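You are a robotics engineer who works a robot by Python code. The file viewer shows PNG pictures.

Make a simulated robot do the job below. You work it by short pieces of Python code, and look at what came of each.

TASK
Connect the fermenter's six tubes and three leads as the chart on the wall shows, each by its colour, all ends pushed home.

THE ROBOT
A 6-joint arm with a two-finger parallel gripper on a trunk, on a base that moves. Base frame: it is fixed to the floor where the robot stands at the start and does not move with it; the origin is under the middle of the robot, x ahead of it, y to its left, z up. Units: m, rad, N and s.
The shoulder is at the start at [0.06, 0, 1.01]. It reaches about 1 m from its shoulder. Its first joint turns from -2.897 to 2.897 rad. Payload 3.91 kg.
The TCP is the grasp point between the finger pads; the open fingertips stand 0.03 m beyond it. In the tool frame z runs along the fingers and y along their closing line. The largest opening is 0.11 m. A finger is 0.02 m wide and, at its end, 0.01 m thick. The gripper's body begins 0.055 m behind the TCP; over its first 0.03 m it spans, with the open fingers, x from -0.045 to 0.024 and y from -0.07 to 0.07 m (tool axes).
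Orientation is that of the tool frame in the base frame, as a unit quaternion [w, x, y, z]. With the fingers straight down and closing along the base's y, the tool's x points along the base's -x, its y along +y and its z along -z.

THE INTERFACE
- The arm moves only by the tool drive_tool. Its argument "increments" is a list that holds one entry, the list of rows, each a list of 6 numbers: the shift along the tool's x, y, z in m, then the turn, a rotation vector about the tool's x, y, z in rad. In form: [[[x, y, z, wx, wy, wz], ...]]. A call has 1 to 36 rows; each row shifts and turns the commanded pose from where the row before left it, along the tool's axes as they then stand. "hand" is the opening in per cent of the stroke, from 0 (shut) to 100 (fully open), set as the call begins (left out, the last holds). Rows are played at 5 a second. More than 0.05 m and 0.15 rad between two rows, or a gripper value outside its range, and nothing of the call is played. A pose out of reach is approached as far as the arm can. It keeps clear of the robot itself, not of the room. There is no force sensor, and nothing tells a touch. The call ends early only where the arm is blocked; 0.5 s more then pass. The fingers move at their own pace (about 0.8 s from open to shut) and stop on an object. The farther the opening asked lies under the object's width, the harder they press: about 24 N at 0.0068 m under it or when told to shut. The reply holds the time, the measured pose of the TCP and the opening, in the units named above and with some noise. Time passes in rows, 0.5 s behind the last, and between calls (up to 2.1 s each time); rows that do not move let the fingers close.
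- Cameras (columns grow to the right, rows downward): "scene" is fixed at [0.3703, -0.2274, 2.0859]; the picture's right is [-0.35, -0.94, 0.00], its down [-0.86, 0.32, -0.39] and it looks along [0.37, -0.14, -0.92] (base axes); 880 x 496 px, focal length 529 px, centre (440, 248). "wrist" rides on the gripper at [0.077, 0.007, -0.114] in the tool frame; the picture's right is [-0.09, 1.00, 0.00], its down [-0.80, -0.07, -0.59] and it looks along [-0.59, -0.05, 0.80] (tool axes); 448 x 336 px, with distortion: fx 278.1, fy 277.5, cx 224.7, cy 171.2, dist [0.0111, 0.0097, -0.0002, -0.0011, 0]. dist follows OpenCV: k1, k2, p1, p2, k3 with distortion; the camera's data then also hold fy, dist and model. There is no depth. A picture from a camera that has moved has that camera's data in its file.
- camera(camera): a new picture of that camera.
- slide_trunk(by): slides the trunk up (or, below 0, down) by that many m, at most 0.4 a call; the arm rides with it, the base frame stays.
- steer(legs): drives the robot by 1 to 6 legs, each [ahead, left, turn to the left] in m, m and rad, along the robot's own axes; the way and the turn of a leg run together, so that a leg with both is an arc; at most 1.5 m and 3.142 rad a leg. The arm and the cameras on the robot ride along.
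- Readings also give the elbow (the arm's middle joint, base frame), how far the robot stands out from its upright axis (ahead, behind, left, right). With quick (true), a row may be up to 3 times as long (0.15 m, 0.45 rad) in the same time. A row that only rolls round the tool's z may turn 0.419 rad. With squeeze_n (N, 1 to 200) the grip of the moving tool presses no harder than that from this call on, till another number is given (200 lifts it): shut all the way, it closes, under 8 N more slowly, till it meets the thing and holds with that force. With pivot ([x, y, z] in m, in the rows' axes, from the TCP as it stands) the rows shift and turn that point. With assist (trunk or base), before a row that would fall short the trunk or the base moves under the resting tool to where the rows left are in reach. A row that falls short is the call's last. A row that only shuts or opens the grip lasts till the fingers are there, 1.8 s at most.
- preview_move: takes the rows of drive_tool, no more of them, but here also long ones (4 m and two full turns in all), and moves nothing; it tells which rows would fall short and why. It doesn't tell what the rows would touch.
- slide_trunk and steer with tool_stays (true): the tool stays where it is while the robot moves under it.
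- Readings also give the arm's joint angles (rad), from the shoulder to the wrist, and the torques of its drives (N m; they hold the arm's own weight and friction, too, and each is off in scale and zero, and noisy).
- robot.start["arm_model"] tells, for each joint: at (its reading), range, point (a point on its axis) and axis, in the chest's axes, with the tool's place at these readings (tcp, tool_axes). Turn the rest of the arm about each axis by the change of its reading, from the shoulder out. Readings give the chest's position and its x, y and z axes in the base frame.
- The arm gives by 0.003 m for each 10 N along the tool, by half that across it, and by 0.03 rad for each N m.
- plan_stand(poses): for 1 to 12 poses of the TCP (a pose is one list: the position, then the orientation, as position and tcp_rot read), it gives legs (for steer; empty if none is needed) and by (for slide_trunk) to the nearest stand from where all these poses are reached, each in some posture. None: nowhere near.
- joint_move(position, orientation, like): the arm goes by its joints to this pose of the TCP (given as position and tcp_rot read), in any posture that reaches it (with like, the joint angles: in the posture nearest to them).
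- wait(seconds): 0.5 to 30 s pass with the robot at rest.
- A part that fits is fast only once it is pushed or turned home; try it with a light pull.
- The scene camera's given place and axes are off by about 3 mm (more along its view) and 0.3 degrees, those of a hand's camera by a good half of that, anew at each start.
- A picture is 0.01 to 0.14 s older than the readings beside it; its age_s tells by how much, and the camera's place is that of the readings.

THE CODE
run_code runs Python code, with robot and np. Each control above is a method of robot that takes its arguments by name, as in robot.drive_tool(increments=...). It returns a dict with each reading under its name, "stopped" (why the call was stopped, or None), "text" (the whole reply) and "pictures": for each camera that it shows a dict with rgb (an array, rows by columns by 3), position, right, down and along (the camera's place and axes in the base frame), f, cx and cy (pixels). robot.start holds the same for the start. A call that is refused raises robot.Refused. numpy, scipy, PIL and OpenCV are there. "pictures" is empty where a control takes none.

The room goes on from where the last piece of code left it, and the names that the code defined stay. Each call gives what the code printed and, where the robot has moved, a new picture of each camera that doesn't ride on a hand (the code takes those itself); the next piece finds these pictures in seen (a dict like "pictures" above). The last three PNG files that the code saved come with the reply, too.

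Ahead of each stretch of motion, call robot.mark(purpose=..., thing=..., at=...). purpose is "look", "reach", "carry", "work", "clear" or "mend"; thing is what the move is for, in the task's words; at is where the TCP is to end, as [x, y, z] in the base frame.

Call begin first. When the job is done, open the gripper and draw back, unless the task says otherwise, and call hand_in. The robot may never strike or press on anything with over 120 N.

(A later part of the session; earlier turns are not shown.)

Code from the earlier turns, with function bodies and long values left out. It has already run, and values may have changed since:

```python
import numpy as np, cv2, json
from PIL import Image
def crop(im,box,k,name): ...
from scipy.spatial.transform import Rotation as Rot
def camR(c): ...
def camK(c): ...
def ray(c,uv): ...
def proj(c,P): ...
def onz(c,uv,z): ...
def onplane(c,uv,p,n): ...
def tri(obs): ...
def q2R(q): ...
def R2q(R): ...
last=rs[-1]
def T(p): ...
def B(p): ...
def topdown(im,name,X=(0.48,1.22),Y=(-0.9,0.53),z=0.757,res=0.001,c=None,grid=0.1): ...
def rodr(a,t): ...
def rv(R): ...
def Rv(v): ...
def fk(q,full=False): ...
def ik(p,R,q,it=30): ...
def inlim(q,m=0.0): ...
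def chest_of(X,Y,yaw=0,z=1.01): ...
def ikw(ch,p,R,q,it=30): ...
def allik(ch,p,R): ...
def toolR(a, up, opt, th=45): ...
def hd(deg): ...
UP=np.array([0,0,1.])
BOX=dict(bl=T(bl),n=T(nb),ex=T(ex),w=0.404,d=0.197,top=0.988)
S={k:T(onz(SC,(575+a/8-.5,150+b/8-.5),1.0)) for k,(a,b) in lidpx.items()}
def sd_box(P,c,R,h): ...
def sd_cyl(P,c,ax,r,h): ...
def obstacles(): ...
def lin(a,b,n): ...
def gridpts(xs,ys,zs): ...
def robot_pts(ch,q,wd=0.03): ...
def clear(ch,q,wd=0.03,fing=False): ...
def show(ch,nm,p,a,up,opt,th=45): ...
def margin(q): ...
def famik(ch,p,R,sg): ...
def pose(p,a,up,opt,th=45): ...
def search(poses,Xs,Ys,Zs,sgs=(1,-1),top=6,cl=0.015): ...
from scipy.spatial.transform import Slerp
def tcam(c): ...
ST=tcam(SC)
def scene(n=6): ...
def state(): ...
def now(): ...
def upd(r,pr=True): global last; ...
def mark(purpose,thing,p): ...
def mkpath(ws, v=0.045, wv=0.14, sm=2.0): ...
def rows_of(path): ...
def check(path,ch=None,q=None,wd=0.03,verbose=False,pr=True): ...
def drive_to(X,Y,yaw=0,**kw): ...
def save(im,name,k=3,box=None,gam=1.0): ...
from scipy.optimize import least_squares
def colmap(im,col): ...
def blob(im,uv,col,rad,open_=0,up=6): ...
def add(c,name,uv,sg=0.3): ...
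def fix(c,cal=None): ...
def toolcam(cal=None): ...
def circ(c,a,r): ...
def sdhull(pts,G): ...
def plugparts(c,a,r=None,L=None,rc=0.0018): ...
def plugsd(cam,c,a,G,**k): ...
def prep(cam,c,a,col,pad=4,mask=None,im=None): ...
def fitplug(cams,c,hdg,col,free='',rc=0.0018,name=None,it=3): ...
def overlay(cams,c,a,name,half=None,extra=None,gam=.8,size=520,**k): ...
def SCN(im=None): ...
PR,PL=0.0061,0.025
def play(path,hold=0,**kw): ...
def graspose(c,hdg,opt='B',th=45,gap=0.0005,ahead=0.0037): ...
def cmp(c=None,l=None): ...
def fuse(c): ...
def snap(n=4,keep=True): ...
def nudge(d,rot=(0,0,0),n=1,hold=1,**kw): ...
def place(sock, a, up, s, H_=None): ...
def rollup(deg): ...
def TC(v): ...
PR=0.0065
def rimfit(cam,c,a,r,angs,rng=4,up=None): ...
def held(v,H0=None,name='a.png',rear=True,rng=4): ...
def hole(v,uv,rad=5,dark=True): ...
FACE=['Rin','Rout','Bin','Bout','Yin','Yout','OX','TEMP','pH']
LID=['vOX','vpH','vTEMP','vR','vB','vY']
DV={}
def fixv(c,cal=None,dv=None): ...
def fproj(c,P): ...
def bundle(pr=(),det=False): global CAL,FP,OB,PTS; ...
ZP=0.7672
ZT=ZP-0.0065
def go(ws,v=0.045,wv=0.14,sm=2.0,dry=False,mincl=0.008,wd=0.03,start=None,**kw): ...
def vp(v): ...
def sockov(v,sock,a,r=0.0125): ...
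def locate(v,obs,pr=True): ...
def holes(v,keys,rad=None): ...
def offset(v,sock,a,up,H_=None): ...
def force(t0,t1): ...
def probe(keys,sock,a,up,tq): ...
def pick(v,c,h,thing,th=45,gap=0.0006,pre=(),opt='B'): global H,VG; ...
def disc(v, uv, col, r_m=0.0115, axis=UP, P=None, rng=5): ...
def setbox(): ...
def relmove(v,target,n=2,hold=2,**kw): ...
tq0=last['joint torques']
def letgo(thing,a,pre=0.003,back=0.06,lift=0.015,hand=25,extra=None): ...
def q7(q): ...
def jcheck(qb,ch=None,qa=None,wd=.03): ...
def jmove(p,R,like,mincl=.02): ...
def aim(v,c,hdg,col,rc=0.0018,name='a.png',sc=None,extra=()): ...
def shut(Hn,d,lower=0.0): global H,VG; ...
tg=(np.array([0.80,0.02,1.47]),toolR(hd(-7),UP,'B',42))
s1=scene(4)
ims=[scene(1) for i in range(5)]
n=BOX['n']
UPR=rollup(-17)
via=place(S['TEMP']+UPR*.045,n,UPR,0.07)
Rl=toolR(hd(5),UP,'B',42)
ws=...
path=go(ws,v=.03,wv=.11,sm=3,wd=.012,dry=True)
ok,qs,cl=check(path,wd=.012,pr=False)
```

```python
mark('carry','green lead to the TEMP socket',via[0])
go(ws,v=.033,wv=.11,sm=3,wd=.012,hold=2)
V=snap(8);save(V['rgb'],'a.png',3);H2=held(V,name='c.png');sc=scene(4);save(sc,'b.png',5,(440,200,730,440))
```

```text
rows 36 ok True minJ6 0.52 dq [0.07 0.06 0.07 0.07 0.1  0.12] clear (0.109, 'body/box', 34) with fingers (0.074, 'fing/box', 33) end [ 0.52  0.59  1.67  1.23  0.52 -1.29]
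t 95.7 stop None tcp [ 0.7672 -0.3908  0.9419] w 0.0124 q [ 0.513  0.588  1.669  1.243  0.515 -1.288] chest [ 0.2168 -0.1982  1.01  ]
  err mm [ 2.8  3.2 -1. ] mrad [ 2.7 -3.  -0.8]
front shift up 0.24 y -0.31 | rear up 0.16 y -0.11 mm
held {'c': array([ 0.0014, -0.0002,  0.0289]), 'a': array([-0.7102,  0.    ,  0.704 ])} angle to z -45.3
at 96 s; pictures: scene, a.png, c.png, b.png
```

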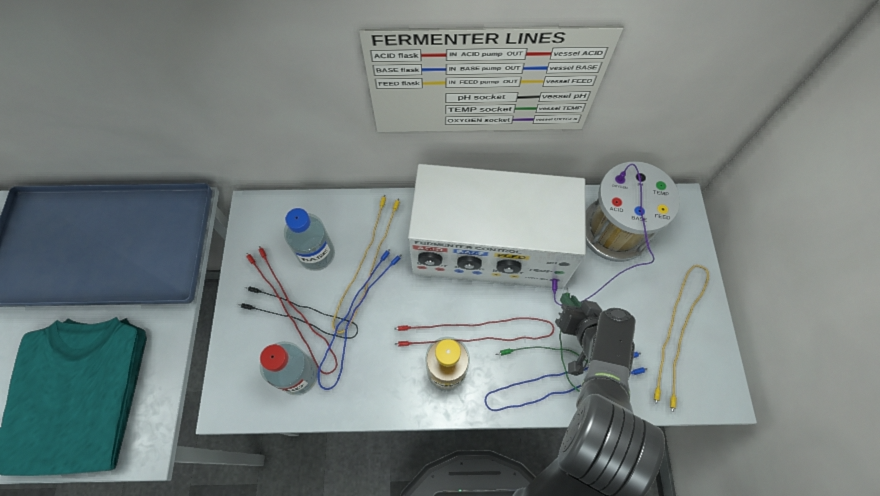

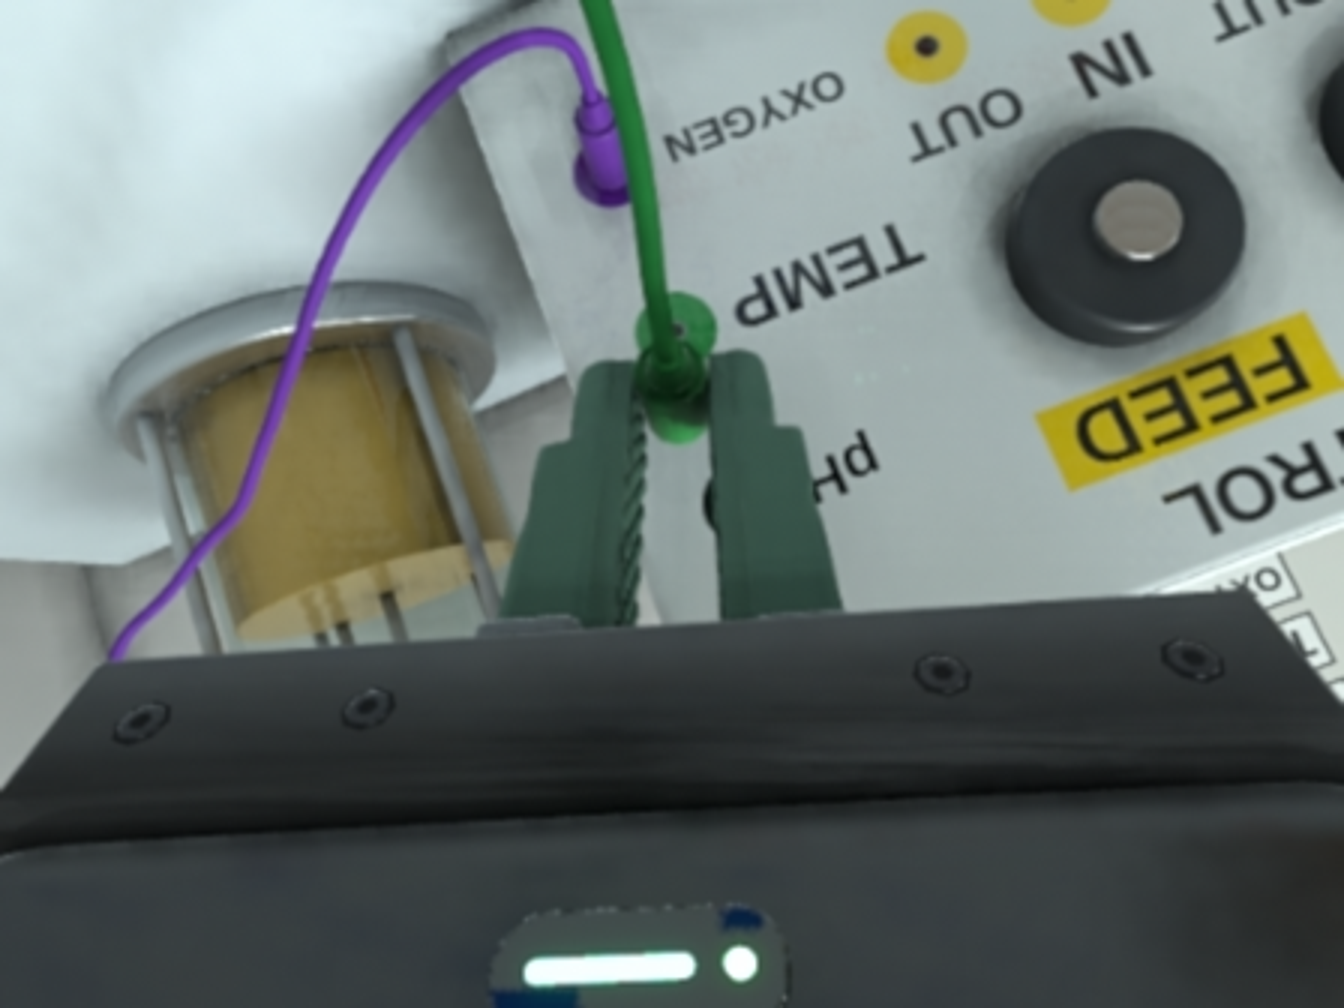

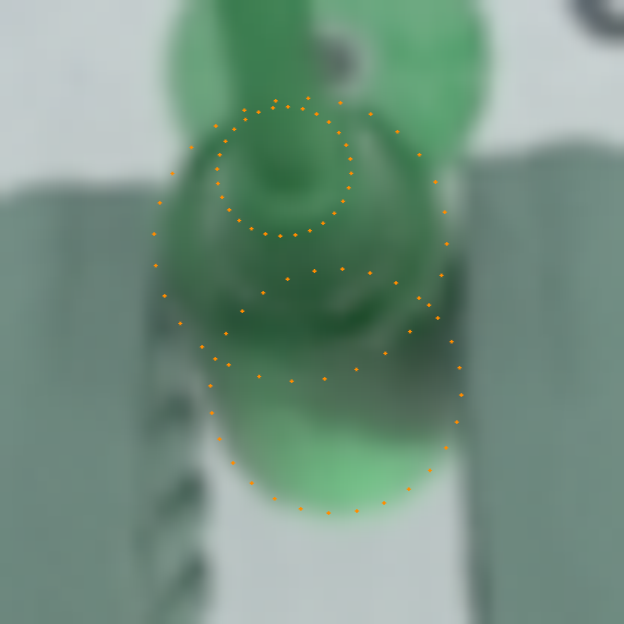

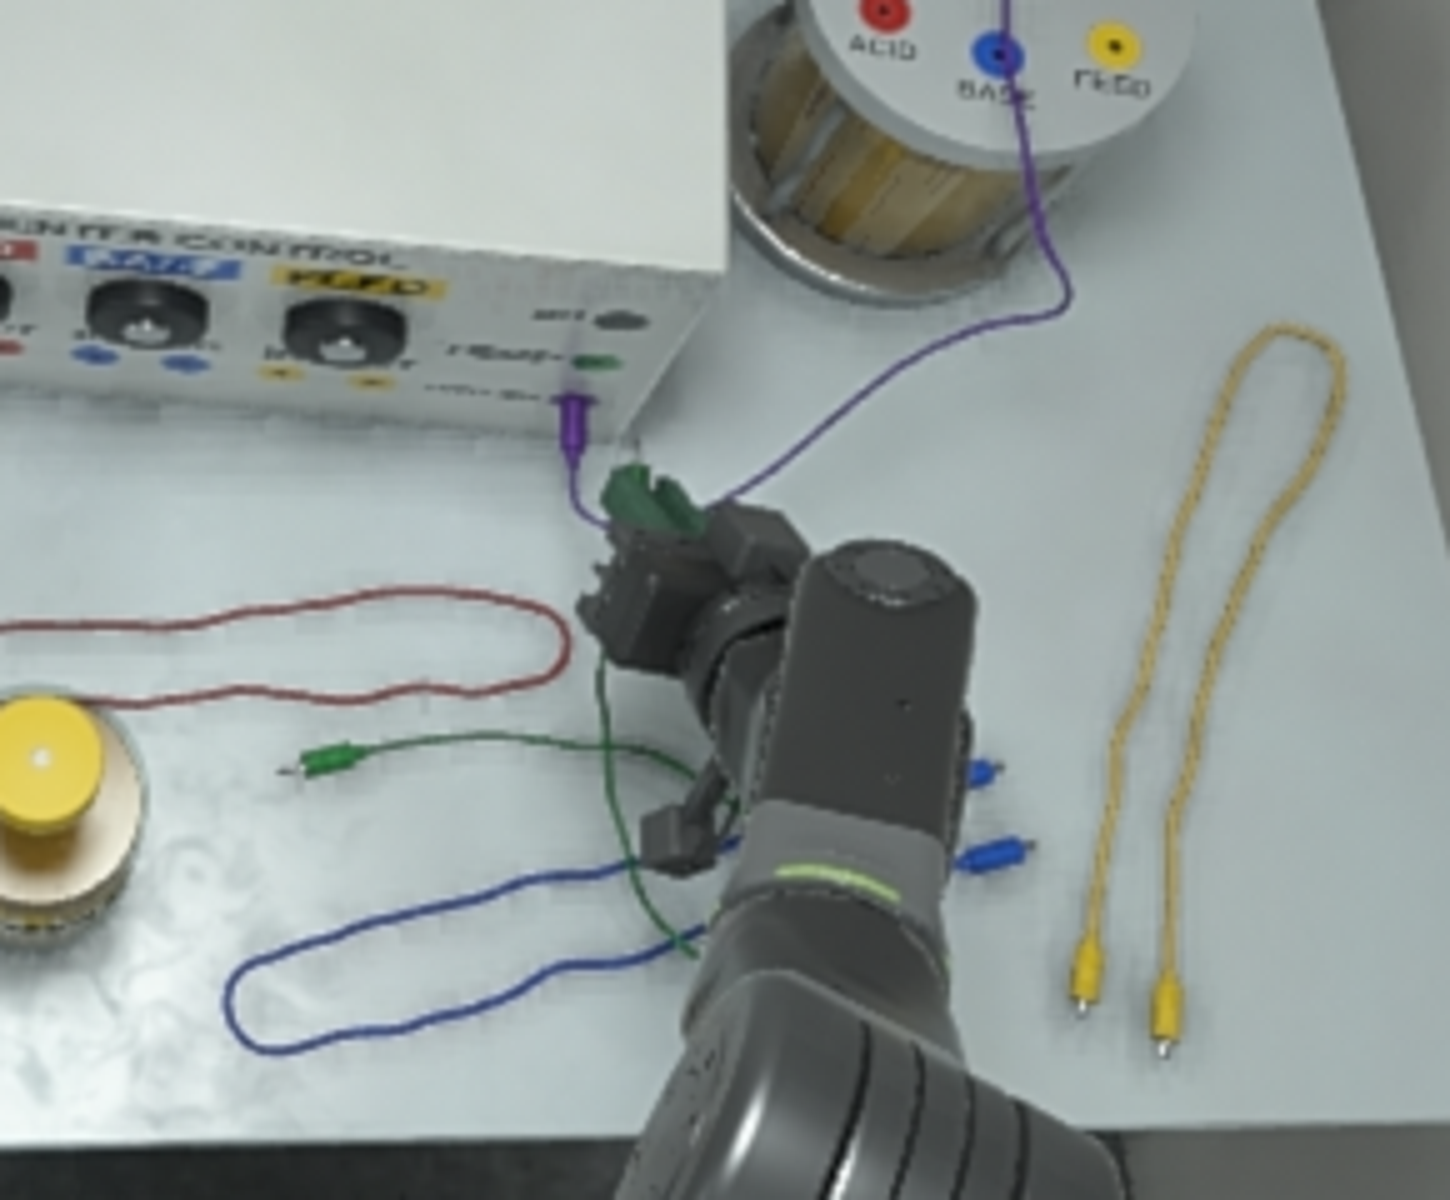

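```python
u1=holes(V,['Yout'])[0][1];u2=disc(V,(225.2,109.7),'G',P=S['TEMP'],axis=BOX['n'],r_m=.0112,rng=3);print(u1,u2,proj(fixv(V),S['Yout']),proj(fixv(V),S['TEMP']))
add(V,'Yout',u1,.15);add(V,'TEMP',u2,.25);bundle(['TEMP']);H=held(V,H2,name=None);H['c'][1]=-0.0001;n=BOX['n']
so=place(S['TEMP'],n,UPR,0.033)
mark('carry','green lead to the TEMP socket',so[0])
go([so],v=.02,wd=.012,hold=2,start=vp(V))
V=snap(8);save(V['rgb'],'a.png',2)
ob=holes(V,['TEMP','Yout']);print(ob,[proj(fixv(V),S[k]) for k,_ in ob]);locate(V,ob);gap,off=offset(V,S['TEMP'],n,UPR)
overlay([TC(V)],H['c'],H['a'],'b.png',half=40,size=640,gam=.6,extra=sockov(V,S['TEMP'],n,.0112))
```

```text
[308.467   14.9934] [224.9 109.8] [307.5713  15.401 ] [223.7333 109.9013]
cal [ 0.8 -1.1 -0.4 -2.1 -2.3 -0.  -0.9  0.3 -1.7 -3.   1.3  1.8] cost 19.3 box yaw -6.99 outliers [] last dv [-0.1 -0.6  0.  -0.1  0.  -0.2]
TEMP [ 0.8673 -0.3876  0.88  ] [0.7 0.4 0.7]
front shift up 0.06 y -0.31 | rear up 0.06 y -0.14 mm
held {'c': array([ 0.0013, -0.0003,  0.0289]), 'a': array([-0.7101,  0.    ,  0.7041])} angle to z -45.2
rows 5 ok True minJ6 0.47 dq [0.01 0.04 0.02 0.03 0.02 0.03] clear (0.072, 'body/box', 4) with fingers (0.037, 'fing/box', 4) end [ 0.47  0.72  1.6   1.35  0.47 -1.38]
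t 97.6 stop None tcp [ 0.7992 -0.3871  0.9009] w 0.0124 q [ 0.473  0.709  1.606  1.339  0.464 -1.377] chest [ 0.2169 -0.1982  1.01  ]
  err mm [-3.3 -0.4  0.9] mrad [-6.5  4.2  0.1]
[('TEMP', array([229.2373, 149.6797])), ('Yout', array([327.7111,  38.144 ]))] [array([229.579 , 148.7692]), array([328.3314,  37.9968])]
locate [ 0.4  0.5 -0.5  2.4 -0.5 -0.5] res [-0.09 -0.15  0.1   0.13]
gap 36.0 mm | pin tip off: up 0.36 left -0.32 mm | tilt up -0.2 left -0.1 deg
at 98 s; pictures: scene, a.png, b.png
```

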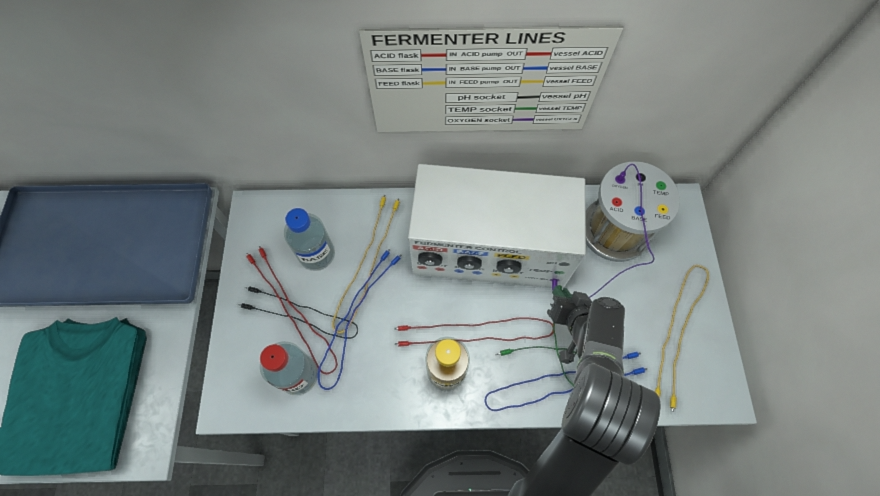

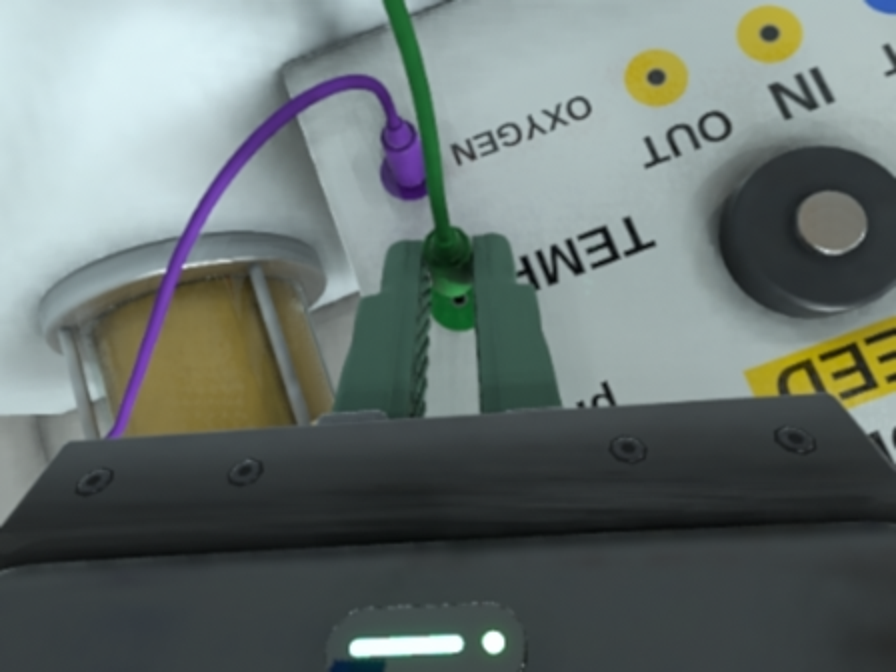

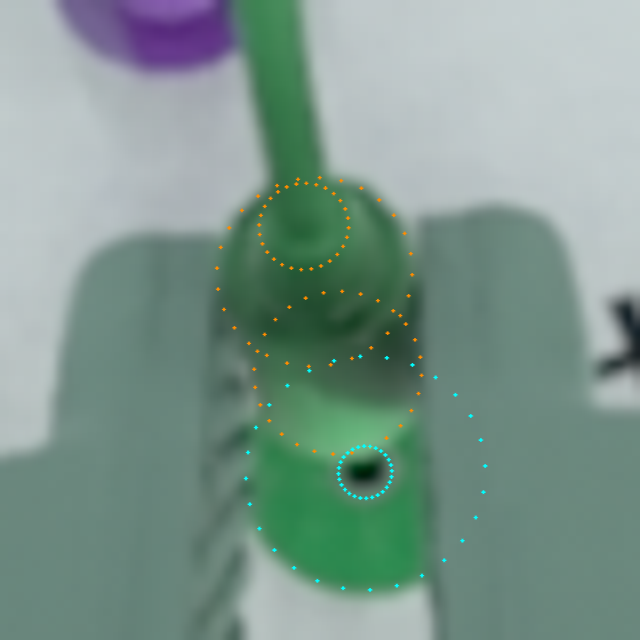

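```python
def insert(key,a,up,loc,thing,gap,off,over=0.0045,pull=0.0085,pin=0.0155,tol=0.0010,r=0.0113):
    global Vi,tq0
    sock=S[key];mark('work',thing,place(sock,a,up,0)[0])
    def look(tq=None):
        v=snap(6);locate(v,loc(v),False);g,o=offset(v,sock,a,up)
        if tq is not None: F=force(tq,last['joint torques']);print('   force',F.round(1),'along %.1f'%(F@a))
        return v,g,o
    if gap>pin+0.003:
        nudge(a*(gap-pin-0.0005)-off,n=3,hold=2);v0,gap,off=look()
    else: v0,gap,off=look()
    for i in range(2):
        if np.linalg.norm(off)>tol: nudge(a*min(0.0005,max(gap-pin,0))-off*0.8,n=1,hold=2);v0,gap,off=look()
    Vi=[v0];tq0=last['joint torques']
    if np.linalg.norm(off)<tol*1.3:
        nudge(a*(gap-0.006)-off*.5,n=3,hold=1);v1,gap,off=look(tq0);Vi.append(v1)
        if gap<0.0088:
            nudge(a*(gap+over),n=3,hold=2);v2,gap,off=look(tq0);Vi.append(v2)
            if gap<0.0022:
                nudge(-a*pull,n=2,hold=2);v3,gap,off=look(tq0);Vi.append(v3)
    overlay([TC(v) for v in Vi],H['c'],H['a'],'b.png',half=30,size=390,gam=.6,extra=sockov(Vi[-1],sock,a,r));return gap,off
for k,u in holes(V,['TEMP','Yout','Yin']): add(V,k,u,.18)
bundle(['TEMP']);n=BOX['n'];gap,off=offset(V,S['TEMP'],n,UPR)
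insert('TEMP',n,UPR,lambda v:holes(v,['Yout','Yin']),'green lead into the TEMP socket',gap,off);
```

```text
cal [ 0.8 -1.1 -0.4 -1.9 -2.3  0.  -0.9  0.2 -1.7 -3.1  1.3  1.8] cost 20.5 box yaw -7.01 outliers [] last dv [ 0.1  0.4 -0.2  1.2 -0.2 -0. ]
TEMP [ 0.8672 -0.3877  0.8803] [0.7 0.4 0.6]
gap 36.2 mm | pin tip off: up 0.38 left -0.39 mm | tilt up -0.2 left -0.0 deg
t 98.7 stop None tcp [ 0.8189 -0.39    0.9014] w 0.0124 q [ 0.452  0.735  1.55   1.288  0.457 -1.307] chest [ 0.2161 -0.1982  1.0097]
Traceback (most recent call last):
  File "code58", line 6, in look
    v=snap(6);locate(v,loc(v),False);g,o=offset(v,sock,a,up)
                       ~~~^^^
  File "code58", line 24, in <lambda>
    insert('TEMP',n,UPR,lambda v:holes(v,['Yout','Yin']),'green lead into the TEMP socket',gap,off);
                                 ~~~~~^^^^^^^^^^^^^^^^^^
  File "code25", line 10, in holes
    uv=proj(fixv(v),S[k]);o.append((k,hole(v,uv,rad or (8 if k[0] in 'RBYf' or k in('vR','vB','vY') else 4))))
                                      ~~~~^^^^^^^^^^^^^^^^^^^^^^^^^^^^^^^^^^^^^^^^^^^^^^^^^^^^^^^^^^^^^^^^^^
  File "code23", line 24, in hole
    g=cv2.resize(g,None,fx=up,fy=up,interpolation=cv2.INTER_CUBIC);yy,xx=np.mgrid[:g.shape[0],:g.shape[1]];cc=(np.array(uv)-[u-rad,w_-rad]+.5)*up-.5
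cv2.error: OpenCV(4.12.0) /io/opencv/modules/imgproc/src/resize.cpp:4208: error: (-215:Assertion failed) !ssize.empty() in function 'resize'
at 99 s; pictures: scene
```

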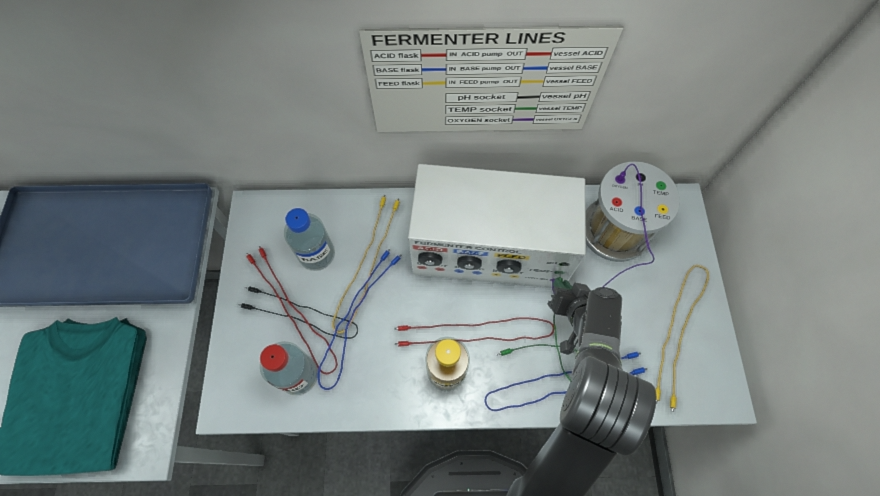

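```python
HANDMASK=np.ones((336,448),np.uint8)
cv2.fillPoly(HANDMASK,[np.array([[0,335],[0,255],[28,216],[156,203],[176,145],[190,114],[215,108],[260,110],[272,138],[286,197],[420,191],[447,220],[447,335]])],0)
def rectify(v,p0,e1,e2,half,res,mask=HANDMASK):
    t=np.arange(-half,half,res);G=p0+t[None,:,None]*e1+t[:,None,None]*e2;uv=fproj(fixv(v),G.reshape(-1,3)).reshape(len(t),len(t),2).astype(np.float32)
    im=cv2.remap(v['rgb'].astype(np.float32),uv[...,0],uv[...,1],cv2.INTER_CUBIC);m=cv2.remap(mask,uv[...,0],uv[...,1],cv2.INTER_NEAREST)
    return im,m,G
def track(ref,v,key,a,half=0.13,res=0.0004,pr=False,mask=HANDMASK):
    p0=S[key];e1=np.cross(a,[0.2,0.9,0.3]);e1/=np.linalg.norm(e1);e2=np.cross(a,e1)
    A,ma,G=rectify(ref,p0,e1,e2,half,res,mask);Bm,mb,_=rectify(v,p0,e1,e2,half,res,mask)
    if key in FACE:
        e=(G-S['Rin'])@BOX['ex'];ok=(e<.02)&(e>-.362)&(G[...,2]>ZT+.012)&(G[...,2]<.995)
        for k in 'RBY': ok&=np.linalg.norm(G-((S[k+'in']+S[k+'out'])/2+UP*0.075),axis=2)>.042
    else:
        vc=np.mean([S[k] for k in LID],0);ok=np.linalg.norm(G-vc,axis=2)<.083
    ga,gb=A.mean(2),Bm.mean(2);sat=lambda I:(I.max(2)-I.min(2))/(I.max(2)+10)
    W,Sr=16,10;good=cv2.erode((ok&(ma>0)&(mb>0)).astype(np.uint8),np.ones((2*W+9,2*W+9),np.uint8),borderValue=0)
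    good[:W+Sr+1]=0;good[-W-Sr-1:]=0;good[:,:W+Sr+1]=0;good[:,-W-Sr-1:]=0
    pts=cv2.goodFeaturesToTrack(np.log(ga+20).astype(np.float32),40,0.06,22,mask=good,blockSize=15);out=[]
    for x,y in (pts.reshape(-1,2).astype(int) if pts is not None else []):
        r=cv2.matchTemplate(gb[y-W-Sr:y+W+Sr+1,x-W-Sr:x+W+Sr+1],ga[y-W:y+W+1,x-W:x+W+1],cv2.TM_CCOEFF_NORMED);j,i=np.unravel_index(r.argmax(),r.shape)
        if r.max()<0.9 or min(i,j)==0 or max(i,j)==2*Sr: continue
        sub=lambda a_,b_,c_:0.5*(a_-c_)/(a_-2*b_+c_)
        out.append((G[y,x],(i-Sr+sub(*r[j,i-1:i+2]))*res*e1+(j-Sr+sub(*r[j-1:j+2,i]))*res*e2))
    if not out: return []
    D=np.array([d for _,d in out]);keep=np.linalg.norm(D-np.median(D,0),axis=1)<0.0011
    if pr: print('tracked',keep.sum(),'of',len(out))
    return [(P,proj(fixv(v),P+d)) for (P,d),k in zip(out,keep) if k]
def locate(v,obs,pr=True):
    assert len(obs)>0,'nothing seen'
    P=np.array([S[k] if isinstance(k,str) else k for k,_ in obs]);U=np.array([u for _,u in obs]);sg=.2*max(1,np.sqrt(len(obs)/6))
    s=least_squares(lambda x:np.r_[((fproj(fixv(v,None,x),P)-U)/sg).ravel(),x/[.0009,.0009,.0009,.002,.002,.002]],np.zeros(6),x_scale=.001,loss='soft_l1',f_scale=2)
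    DV[v['id']]=s.x
    if pr or np.abs(s.x[:3]).max()>.003: print('locate',(s.x*1000).round(1),'n',len(obs),'rms px %.2f'%(s.fun[:-6].std()*sg))
VR=V;V=snap(6);ob=track(VR,V,'TEMP',n,pr=True);locate(V,ob);gap,off=offset(V,S['TEMP'],n,UPR)
DV.pop(V['id']);locate(V,holes(V,['Yout']));offset(V,S['TEMP'],n,UPR)
insert('TEMP',n,UPR,lambda v:track(VR,v,'TEMP',n),'green lead into the TEMP socket',gap,off);
```

```text
code59:19: RuntimeWarning: invalid value encountered in log
  pts=cv2.goodFeaturesToTrack(np.log(ga+20).astype(np.float32),40,0.06,22,mask=good,blockSize=15);out=[]
Traceback (most recent call last):
  File "code59", line 35, in <module>
    VR=V;V=snap(6);ob=track(VR,V,'TEMP',n,pr=True);locate(V,ob);gap,off=offset(V,S['TEMP'],n,UPR)
                                                   ~~~~~~^^^^^^
  File "code59", line 30, in locate
    assert len(obs)>0,'nothing seen'
           ^^^^^^^^^^
AssertionError: nothing seen
at 99 s; pictures: none, as the robot has not moved
```

```python
_rect=rectify
def rectify(v,p0,e1,e2,half,res,mask=HANDMASK):
    im,m,G=_rect(v,p0,e1,e2,half,res,mask);return np.clip(im,0,255),m,G
ob=track(VR,V,'TEMP',n,pr=True);locate(V,ob);gap,off=offset(V,S['TEMP'],n,UPR)
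DV.pop(V['id']);locate(V,holes(V,['Yout']));offset(V,S['TEMP'],n,UPR)
o=V['rgb'].astype(np.uint8).copy();o=cv2.resize(o,None,fx=2,fy=2)
for P,u in ob: cv2.circle(o,tuple(int(t) for t in u*2+.5),4,(255,0,255),1)
Image.fromarray(o).save('a.png')
```

```text
tracked 15 of 15
locate [ 0.4  0.2 -0.6  0.1  0.1 -0.2] n 15 rms px 0.06
gap 15.8 mm | pin tip off: up 0.37 left -1.50 mm | tilt up -0.2 left -0.1 deg
locate [-0.1 -0.1 -0.3 -0.2  0.1  0. ] n 1 rms px 0.00
gap 16.2 mm | pin tip off: up 0.77 left -1.70 mm | tilt up -0.2 left -0.1 deg
at 99 s; pictures: a.png
```

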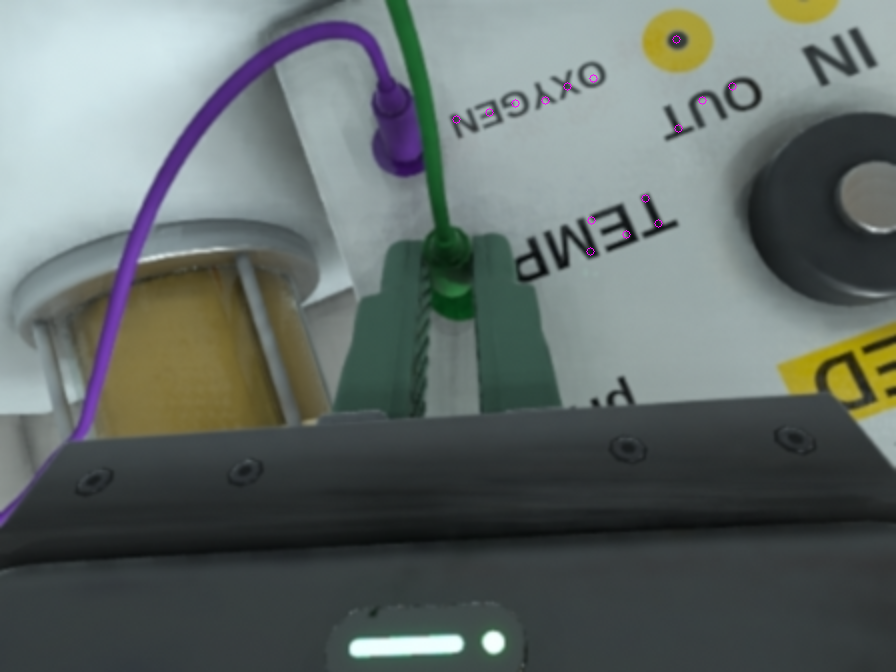

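```python
insert('TEMP',n,UPR,lambda v:track(VR,v,'TEMP',n),'green lead into the TEMP socket',gap,off);
```

```text
gap 15.8 mm | pin tip off: up 0.37 left -1.50 mm | tilt up -0.2 left -0.1 deg
t 99.4 stop None tcp [ 0.8196 -0.3886  0.9009] w 0.0124 q [ 0.449  0.735  1.55   1.288  0.456 -1.304] chest [ 0.2161 -0.1982  1.0097]
gap 14.9 mm | pin tip off: up -0.14 left -0.25 mm | tilt up -0.2 left -0.0 deg
t 100.3 stop None tcp [ 0.8272 -0.389   0.9009] w 0.0124 q [ 0.445  0.749  1.529  1.276  0.461 -1.286] chest [ 0.2158 -0.1975  1.009 ]
gap 8.2 mm | pin tip off: up -0.74 left -0.16 mm | tilt up -0.2 left 0.3 deg
   force [ 4.3 -3.8 -4.9] along 4.8
t 101.4 stop None tcp [ 0.8348 -0.3911  0.9007] w 0.0124 q [ 0.429  0.759  1.499  1.206  0.459 -1.204] chest [ 0.2144 -0.197   1.0089]
gap 1.2 mm | pin tip off: up -0.82 left -0.06 mm | tilt up -1.1 left 0.1 deg
   force [19.  -5.3 -1.2] along 19.5
t 102.3 stop None tcp [ 0.8344 -0.391   0.9002] w 0.0124 q [ 0.438  0.756  1.511  1.253  0.459 -1.258] chest [ 0.2153 -0.1983  1.0094]
gap 1.1 mm | pin tip off: up -0.82 left -0.07 mm | tilt up -0.3 left 0.3 deg
   force [ 2.2 -3.6 -4. ] along 2.6
at 102 s; pictures: scene, b.png
```

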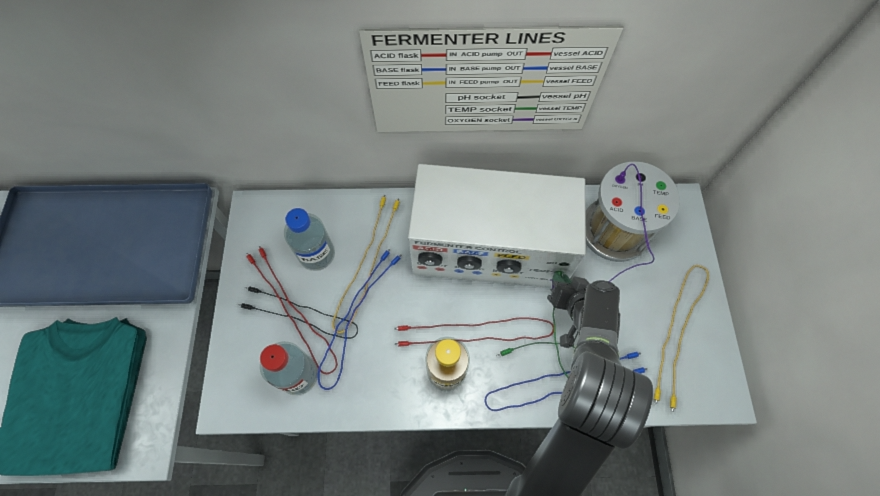

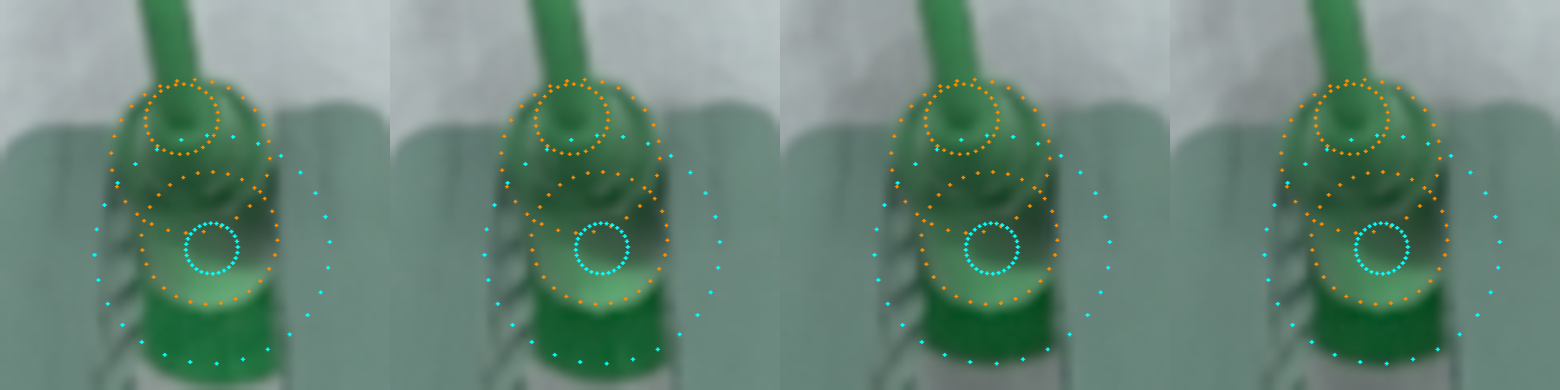

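```python
def offset(v,sock,a,up,H_=None):
    h=H_ or H;p,R=vp(v);up=up-a*(up@a);up=up/np.linalg.norm(up);f=p+R@(h['c']+h['a']*PL/2)+up*UPBIAS;ah=R@h['a'];tip=f+ah*0.012;sd=np.cross(up,a)
    print('gap %.1f mm | pin tip off: up %.2f left %.2f mm | tilt up %.1f left %.1f deg'%((sock-f)@a*1e3,(tip-sock)@up*1e3,(tip-sock)@sd*1e3,np.degrees(ah@up),np.degrees(ah@sd)))
    return (sock-f)@a,(tip-sock)-a*((tip-sock)@a)
UPBIAS=0.0006
def tug(key,a,up,loc,d):
    nudge(a*d,n=1 if abs(d)<.006 else 2,hold=2);v=snap(6);locate(v,loc(v),False);g,o=offset(v,S[key],a,up);F=force(tq0,last['joint torques']);print('   force',F.round(1),'along %.1f'%(F@a));return g
tug('TEMP',n,UPR,lambda v:track(VR,v,'TEMP',n),-0.0035)
```

```text
t 103.0 stop None tcp [ 0.834  -0.3903  0.9003] w 0.0124 q [ 0.44   0.752  1.517  1.269  0.456 -1.274] chest [ 0.2171 -0.1988  1.0102]
gap 1.5 mm | pin tip off: up -0.06 left -0.15 mm | tilt up 0.0 left 0.2 deg
   force [-7.7 -1.5 -0.3] along -7.4
at 103 s; pictures: scene
```

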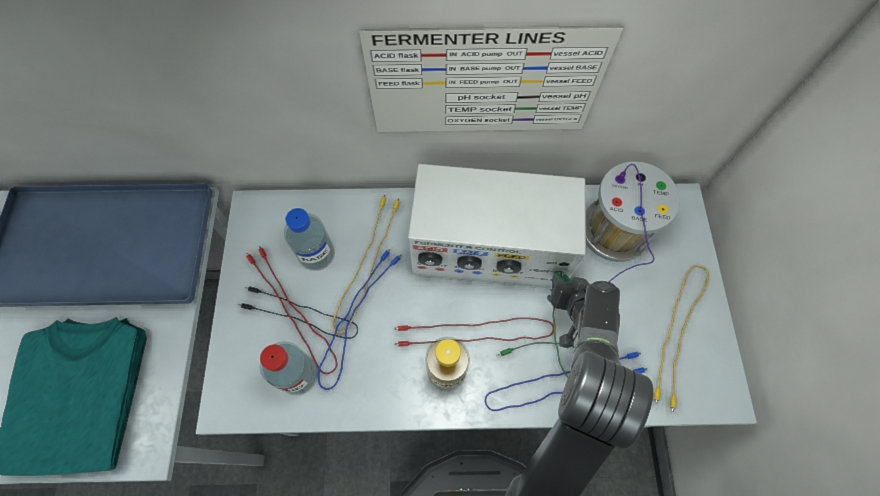

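```python
def release(thing,a,pre=0.003,hand=25,back=0.055):
    p_,R_=now();mark('clear',thing,p_-back*R_[:,2]);nudge(a*pre,n=1,hold=1,hand=hand);p_,R_=now();return p_,R_
def mid(Ra,Rb,t): return Slerp([0,1],Rot.from_matrix([Ra,Rb]))(t).as_matrix()
sc=scene();c0,h0=fitplug([SCN(sc)],onz(fix(ST),(506.5,351.5),ZP),108,'G')
p_,R_=release('green lead',n)
pg,Rg=graspose(c0,h0);hov=pg-0.10*Rg[:,2]+UP*.005
mark('reach','green lead, other end',hov)
go([(p_-0.06*R_[:,2]+UP*.01,R_,0.025),(hov+UP*.05+np.array([.01,-.01,0]),mid(R_,Rg,.8)),(hov,Rg)],hold=2)
V=snap(8);save(V['rgb'],'c.png',2);sc=scene();save(sc,'b.png',5,(440,200,730,440))
c,h=aim(V,c0,h0,'G',sc=sc)
```

```text
plug [ 0.7003 -0.2602  0.7672] hdg 108.3 r,L [0.0065 0.025 ] pitch 0.0 rms 0.136
t 103.8 stop None tcp [ 0.8333 -0.3928  0.8985] w 0.0274 q [ 0.442  0.757  1.511  1.267  0.457 -1.272] chest [ 0.2165 -0.1977  1.0099]
rows 20 ok True minJ6 0.46 dq [0.03 0.05 0.03 0.06 0.1  0.11] clear (0.01, 'fore/box', 19) with fingers (0.01, 'fing/box', 0) end [ 0.42  0.98  1.22  0.55  1.54 -2.5 ]
t 108.3 stop None tcp [ 0.7275 -0.3435  0.8663] w 0.0274 q [ 0.417  0.976  1.227  0.553  1.536 -2.501] chest [ 0.217  -0.1978  1.0099]
  err mm [-0.7  1.4  0.7] mrad [-0.5 -0.4 -6.3]
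plug [ 0.7002 -0.2601  0.7672] hdg 108.3 r,L [0.0065 0.025 ] pitch 0.0 rms 0.134
plug [ 0.6995 -0.259   0.7672] hdg 109.1 r,L [0.0065 0.025 ] pitch 0.0 rms 0.121
locate [ 0.3  0.  -0.1 -0.  -0.2 -0.1] n 1 rms px 0.01
at 108 s; pictures: scene, c.png, b.png, a.png
```

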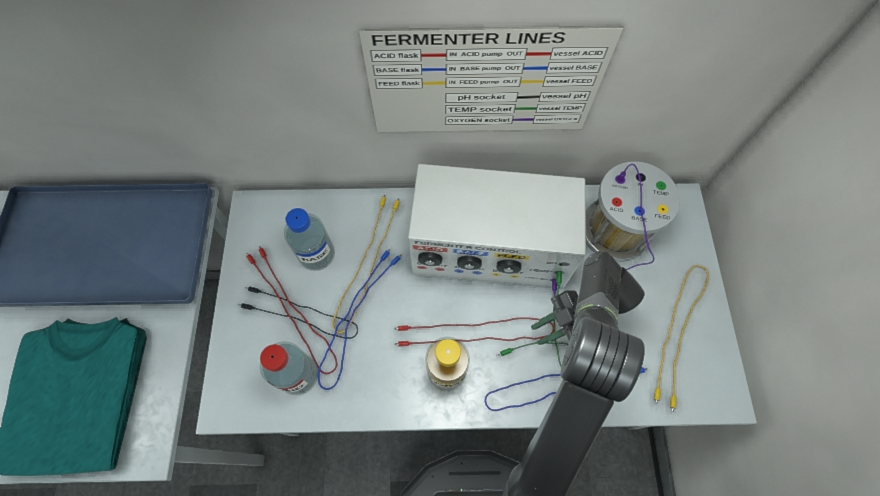

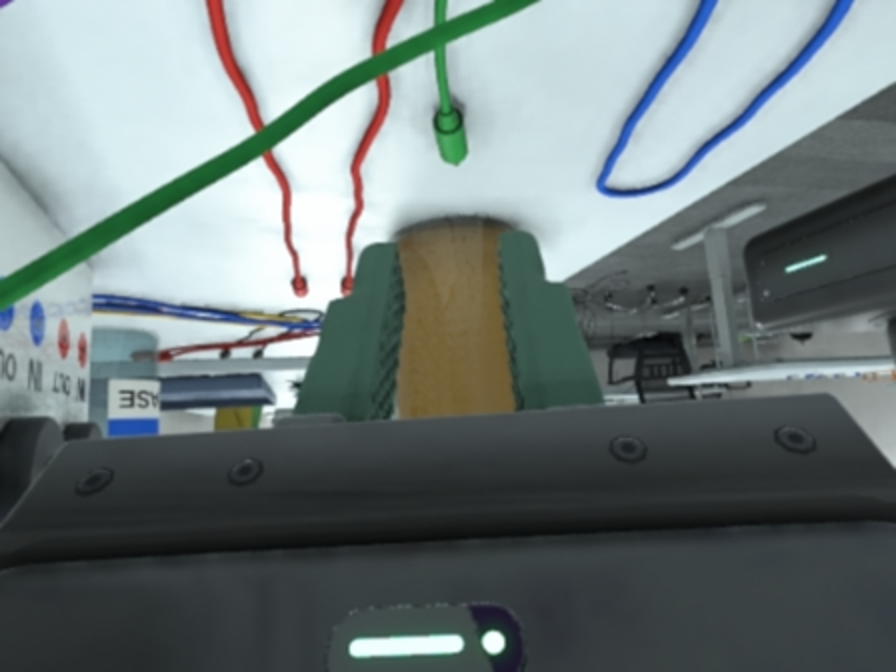

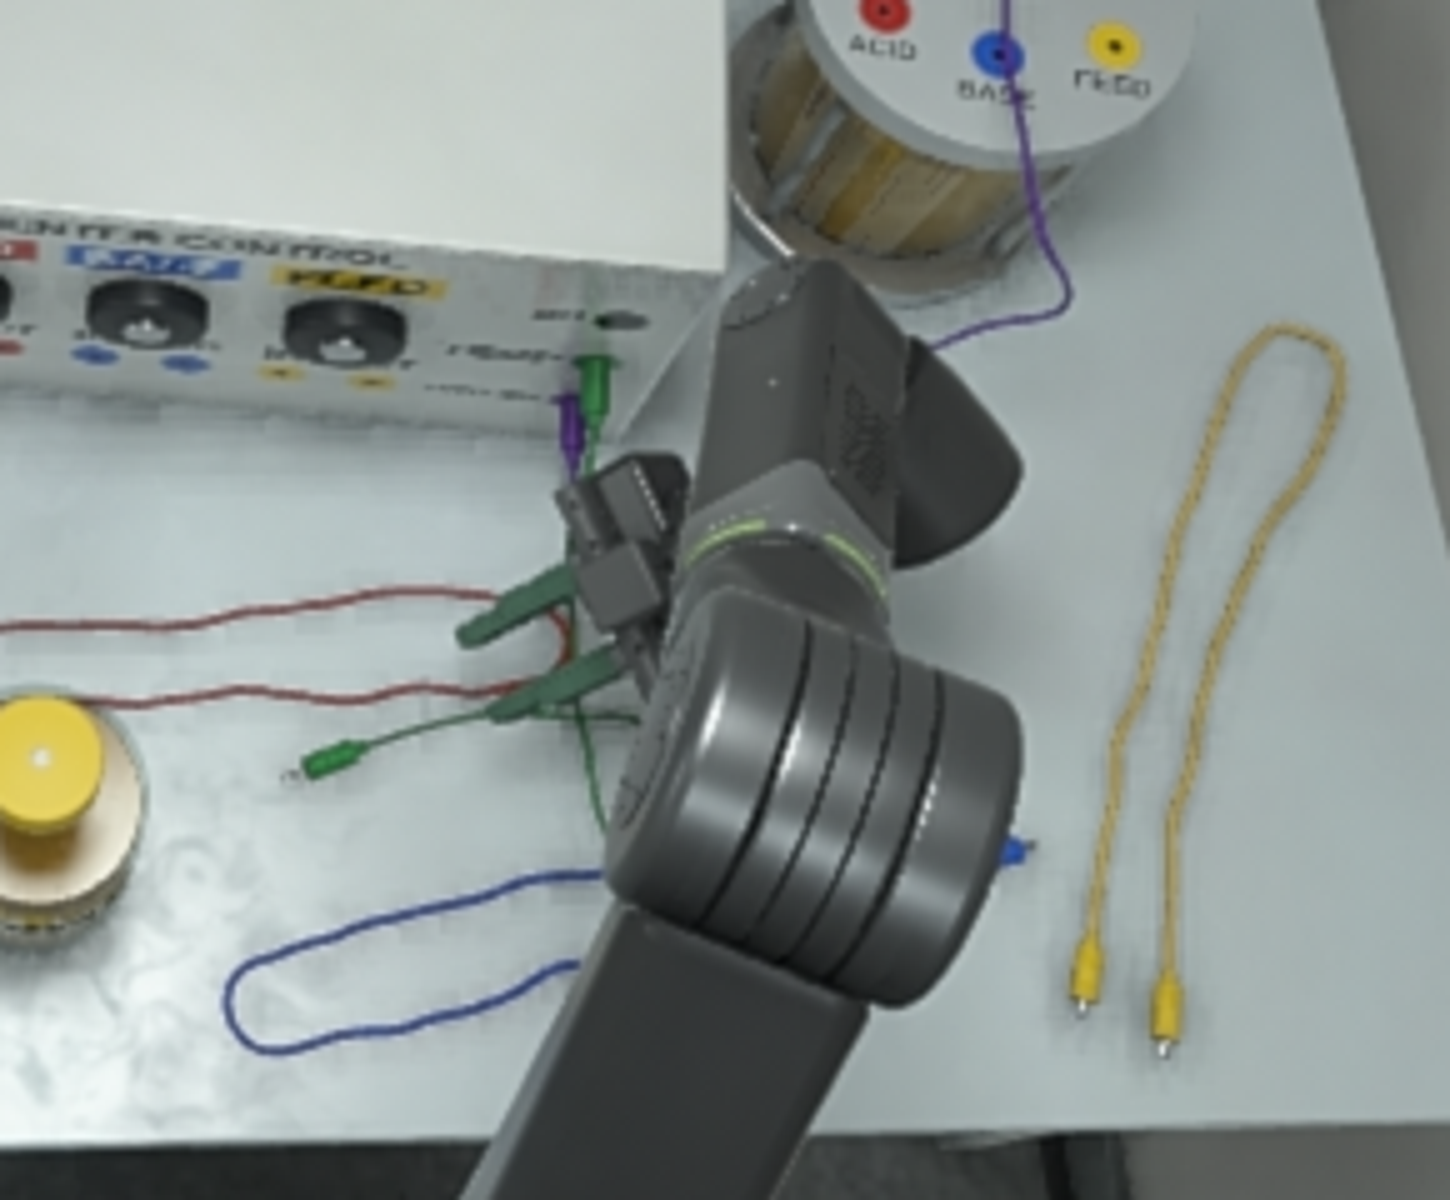

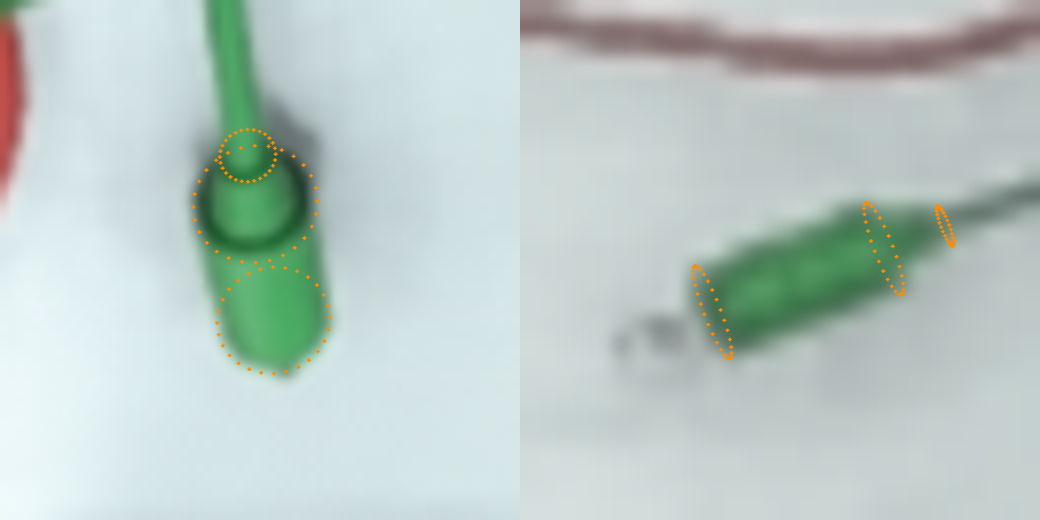

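```python
DONE=['OX','vOX','TEMP']
_obst=obstacles
def obstacles():
    O=_obst()
    for k in DONE:
        a=-BOX['n'] if k in FACE else UP
        O['plug_'+k]=lambda P,k=k,a=a:sd_cyl(P,S[k]+a*.02,a,.007,.02)
    return O
OB=obstacles()
def clear_all(ch,q,wd=.03,n=4):
    G=robot_pts(ch,q,wd);out=[]
    for g,(P,r) in G.items():
        for k,f in OB.items(): out.append((round(float(f(P).min()-r),3),g+'/'+k))
    return sorted(out)[:n]
ch,q=state()
for hh in (108.8,102,97,92):
    pg,Rg=graspose(c,hh);ok,qs,_=check(mkpath([vp(V),(pg-hd(hh)*.008+UP*.013,Rg,.03),(pg,Rg)]));print(hh,clear_all(ch,qs[-1]))
```

```text
rows 6 ok True minJ6 1.32 dq [0.02 0.02 0.04 0.02 0.05 0.02] clear (0.006, 'fore/box', 1) with fingers (0.001, 'fing/table', 5) end [ 0.32  1.06  1.37  0.62  1.32 -2.57]
108.8 [(0.001, 'fing/table'), (0.022, 'fore/box'), (0.024, 'wrist/box'), (0.029, 'fore/plug_TEMP')]
rows 6 ok True minJ6 1.26 dq [0.02 0.02 0.05 0.03 0.07 0.01] clear (0.01, 'fore/box', 0) with fingers (0.001, 'fing/table', 5) end [ 0.35  1.04  1.41  0.68  1.26 -2.54]
102 [(0.001, 'fing/table'), (0.035, 'cam/table'), (0.036, 'body/plug_TEMP'), (0.036, 'fore/box')]
rows 6 ok True minJ6 1.22 dq [0.01 0.02 0.06 0.05 0.08 0.01] clear (0.011, 'fore/box', 0) with fingers (0.001, 'fing/table', 5) end [ 0.36  1.03  1.44  0.73  1.22 -2.52]
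97 [(0.001, 'fing/table'), (0.035, 'cam/table'), (0.043, 'body/plug_TEMP'), (0.045, 'fore/plug_TEMP')]
rows 6 ok True minJ6 1.17 dq [0.01 0.02 0.07 0.06 0.09 0.01] clear (0.012, 'fore/box', 0) with fingers (0.001, 'fing/table', 5) end [ 0.38  1.02  1.47  0.77  1.17 -2.5 ]
92 [(0.001, 'fing/table'), (0.035, 'cam/table'), (0.05, 'body/table'), (0.052, 'body/plug_TEMP')]
at 108 s; pictures: none, as the robot has not moved
```

```python
def pick(v,c,h,thing,th=45,gap=0.0,pre=(),opt='B',hh=None,mincl=.008):
    global H,VG
    hh=h if hh is None else hh
    pg,Rg=graspose(c,hh,opt,th,gap=gap);mark('reach',thing,pg)
    go(list(pre)+[(pg-hd(hh)*.008+UP*.013,Rg,0.03),(pg,Rg,0.01)],hold=2,start=vp(v),mincl=mincl)
    VG=snap(6);Hn=dict(c=Rg.T@(c-pg),a=Rg.T@hd(hh));Ht=dict(c=Hn['c'],a=Rg.T@hd(h));cam=TC(VG);a=Ht['a'];ds=[]
    for P,angs in ((Ht['c']+a*PL/2,np.arange(-70,71,5)),(Ht['c']-a*PL/2,np.r_[np.arange(-40,41,5),np.arange(105,256,5)])):
        ds.append(Rg@(onplane(cam,rimfit(cam,P,a,PR,angs,7),P,Hn['a'])-P))
    print('front, rear off (mm)',np.round(np.array(ds)*1000,2).tolist());d=np.mean(ds,0) if abs(ds[0][2]-ds[1][2])<.0012 else ds[1]
    overlay([cam],Ht['c']+Rg.T@d,a,'a.png',half=34,size=612,gam=.55);return Hn,d
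Hn,d=pick(V,c,h,'green lead, other end',hh=102)
```

```text
rows 7 ok True minJ6 1.26 dq [0.02 0.02 0.05 0.03 0.07 0.01] clear (0.01, 'fore/box', 0) with fingers (0.001, 'fing/table', 6) end [ 0.35  1.04  1.41  0.68  1.26 -2.54]
t 110.2 stop None tcp [ 0.7025 -0.2777  0.7897] w 0.0274 q [ 0.344  1.038  1.41   0.677  1.262 -2.538] chest [ 0.2169 -0.1976  1.0099]
  err mm [-1.5  0.4  1.5] mrad [-0.1  0.8  3.4]
front, rear off (mm) [[0.34, 0.07, -1.44], [-3.39, -0.72, 4.14]]
at 110 s; pictures: scene, a.png
```

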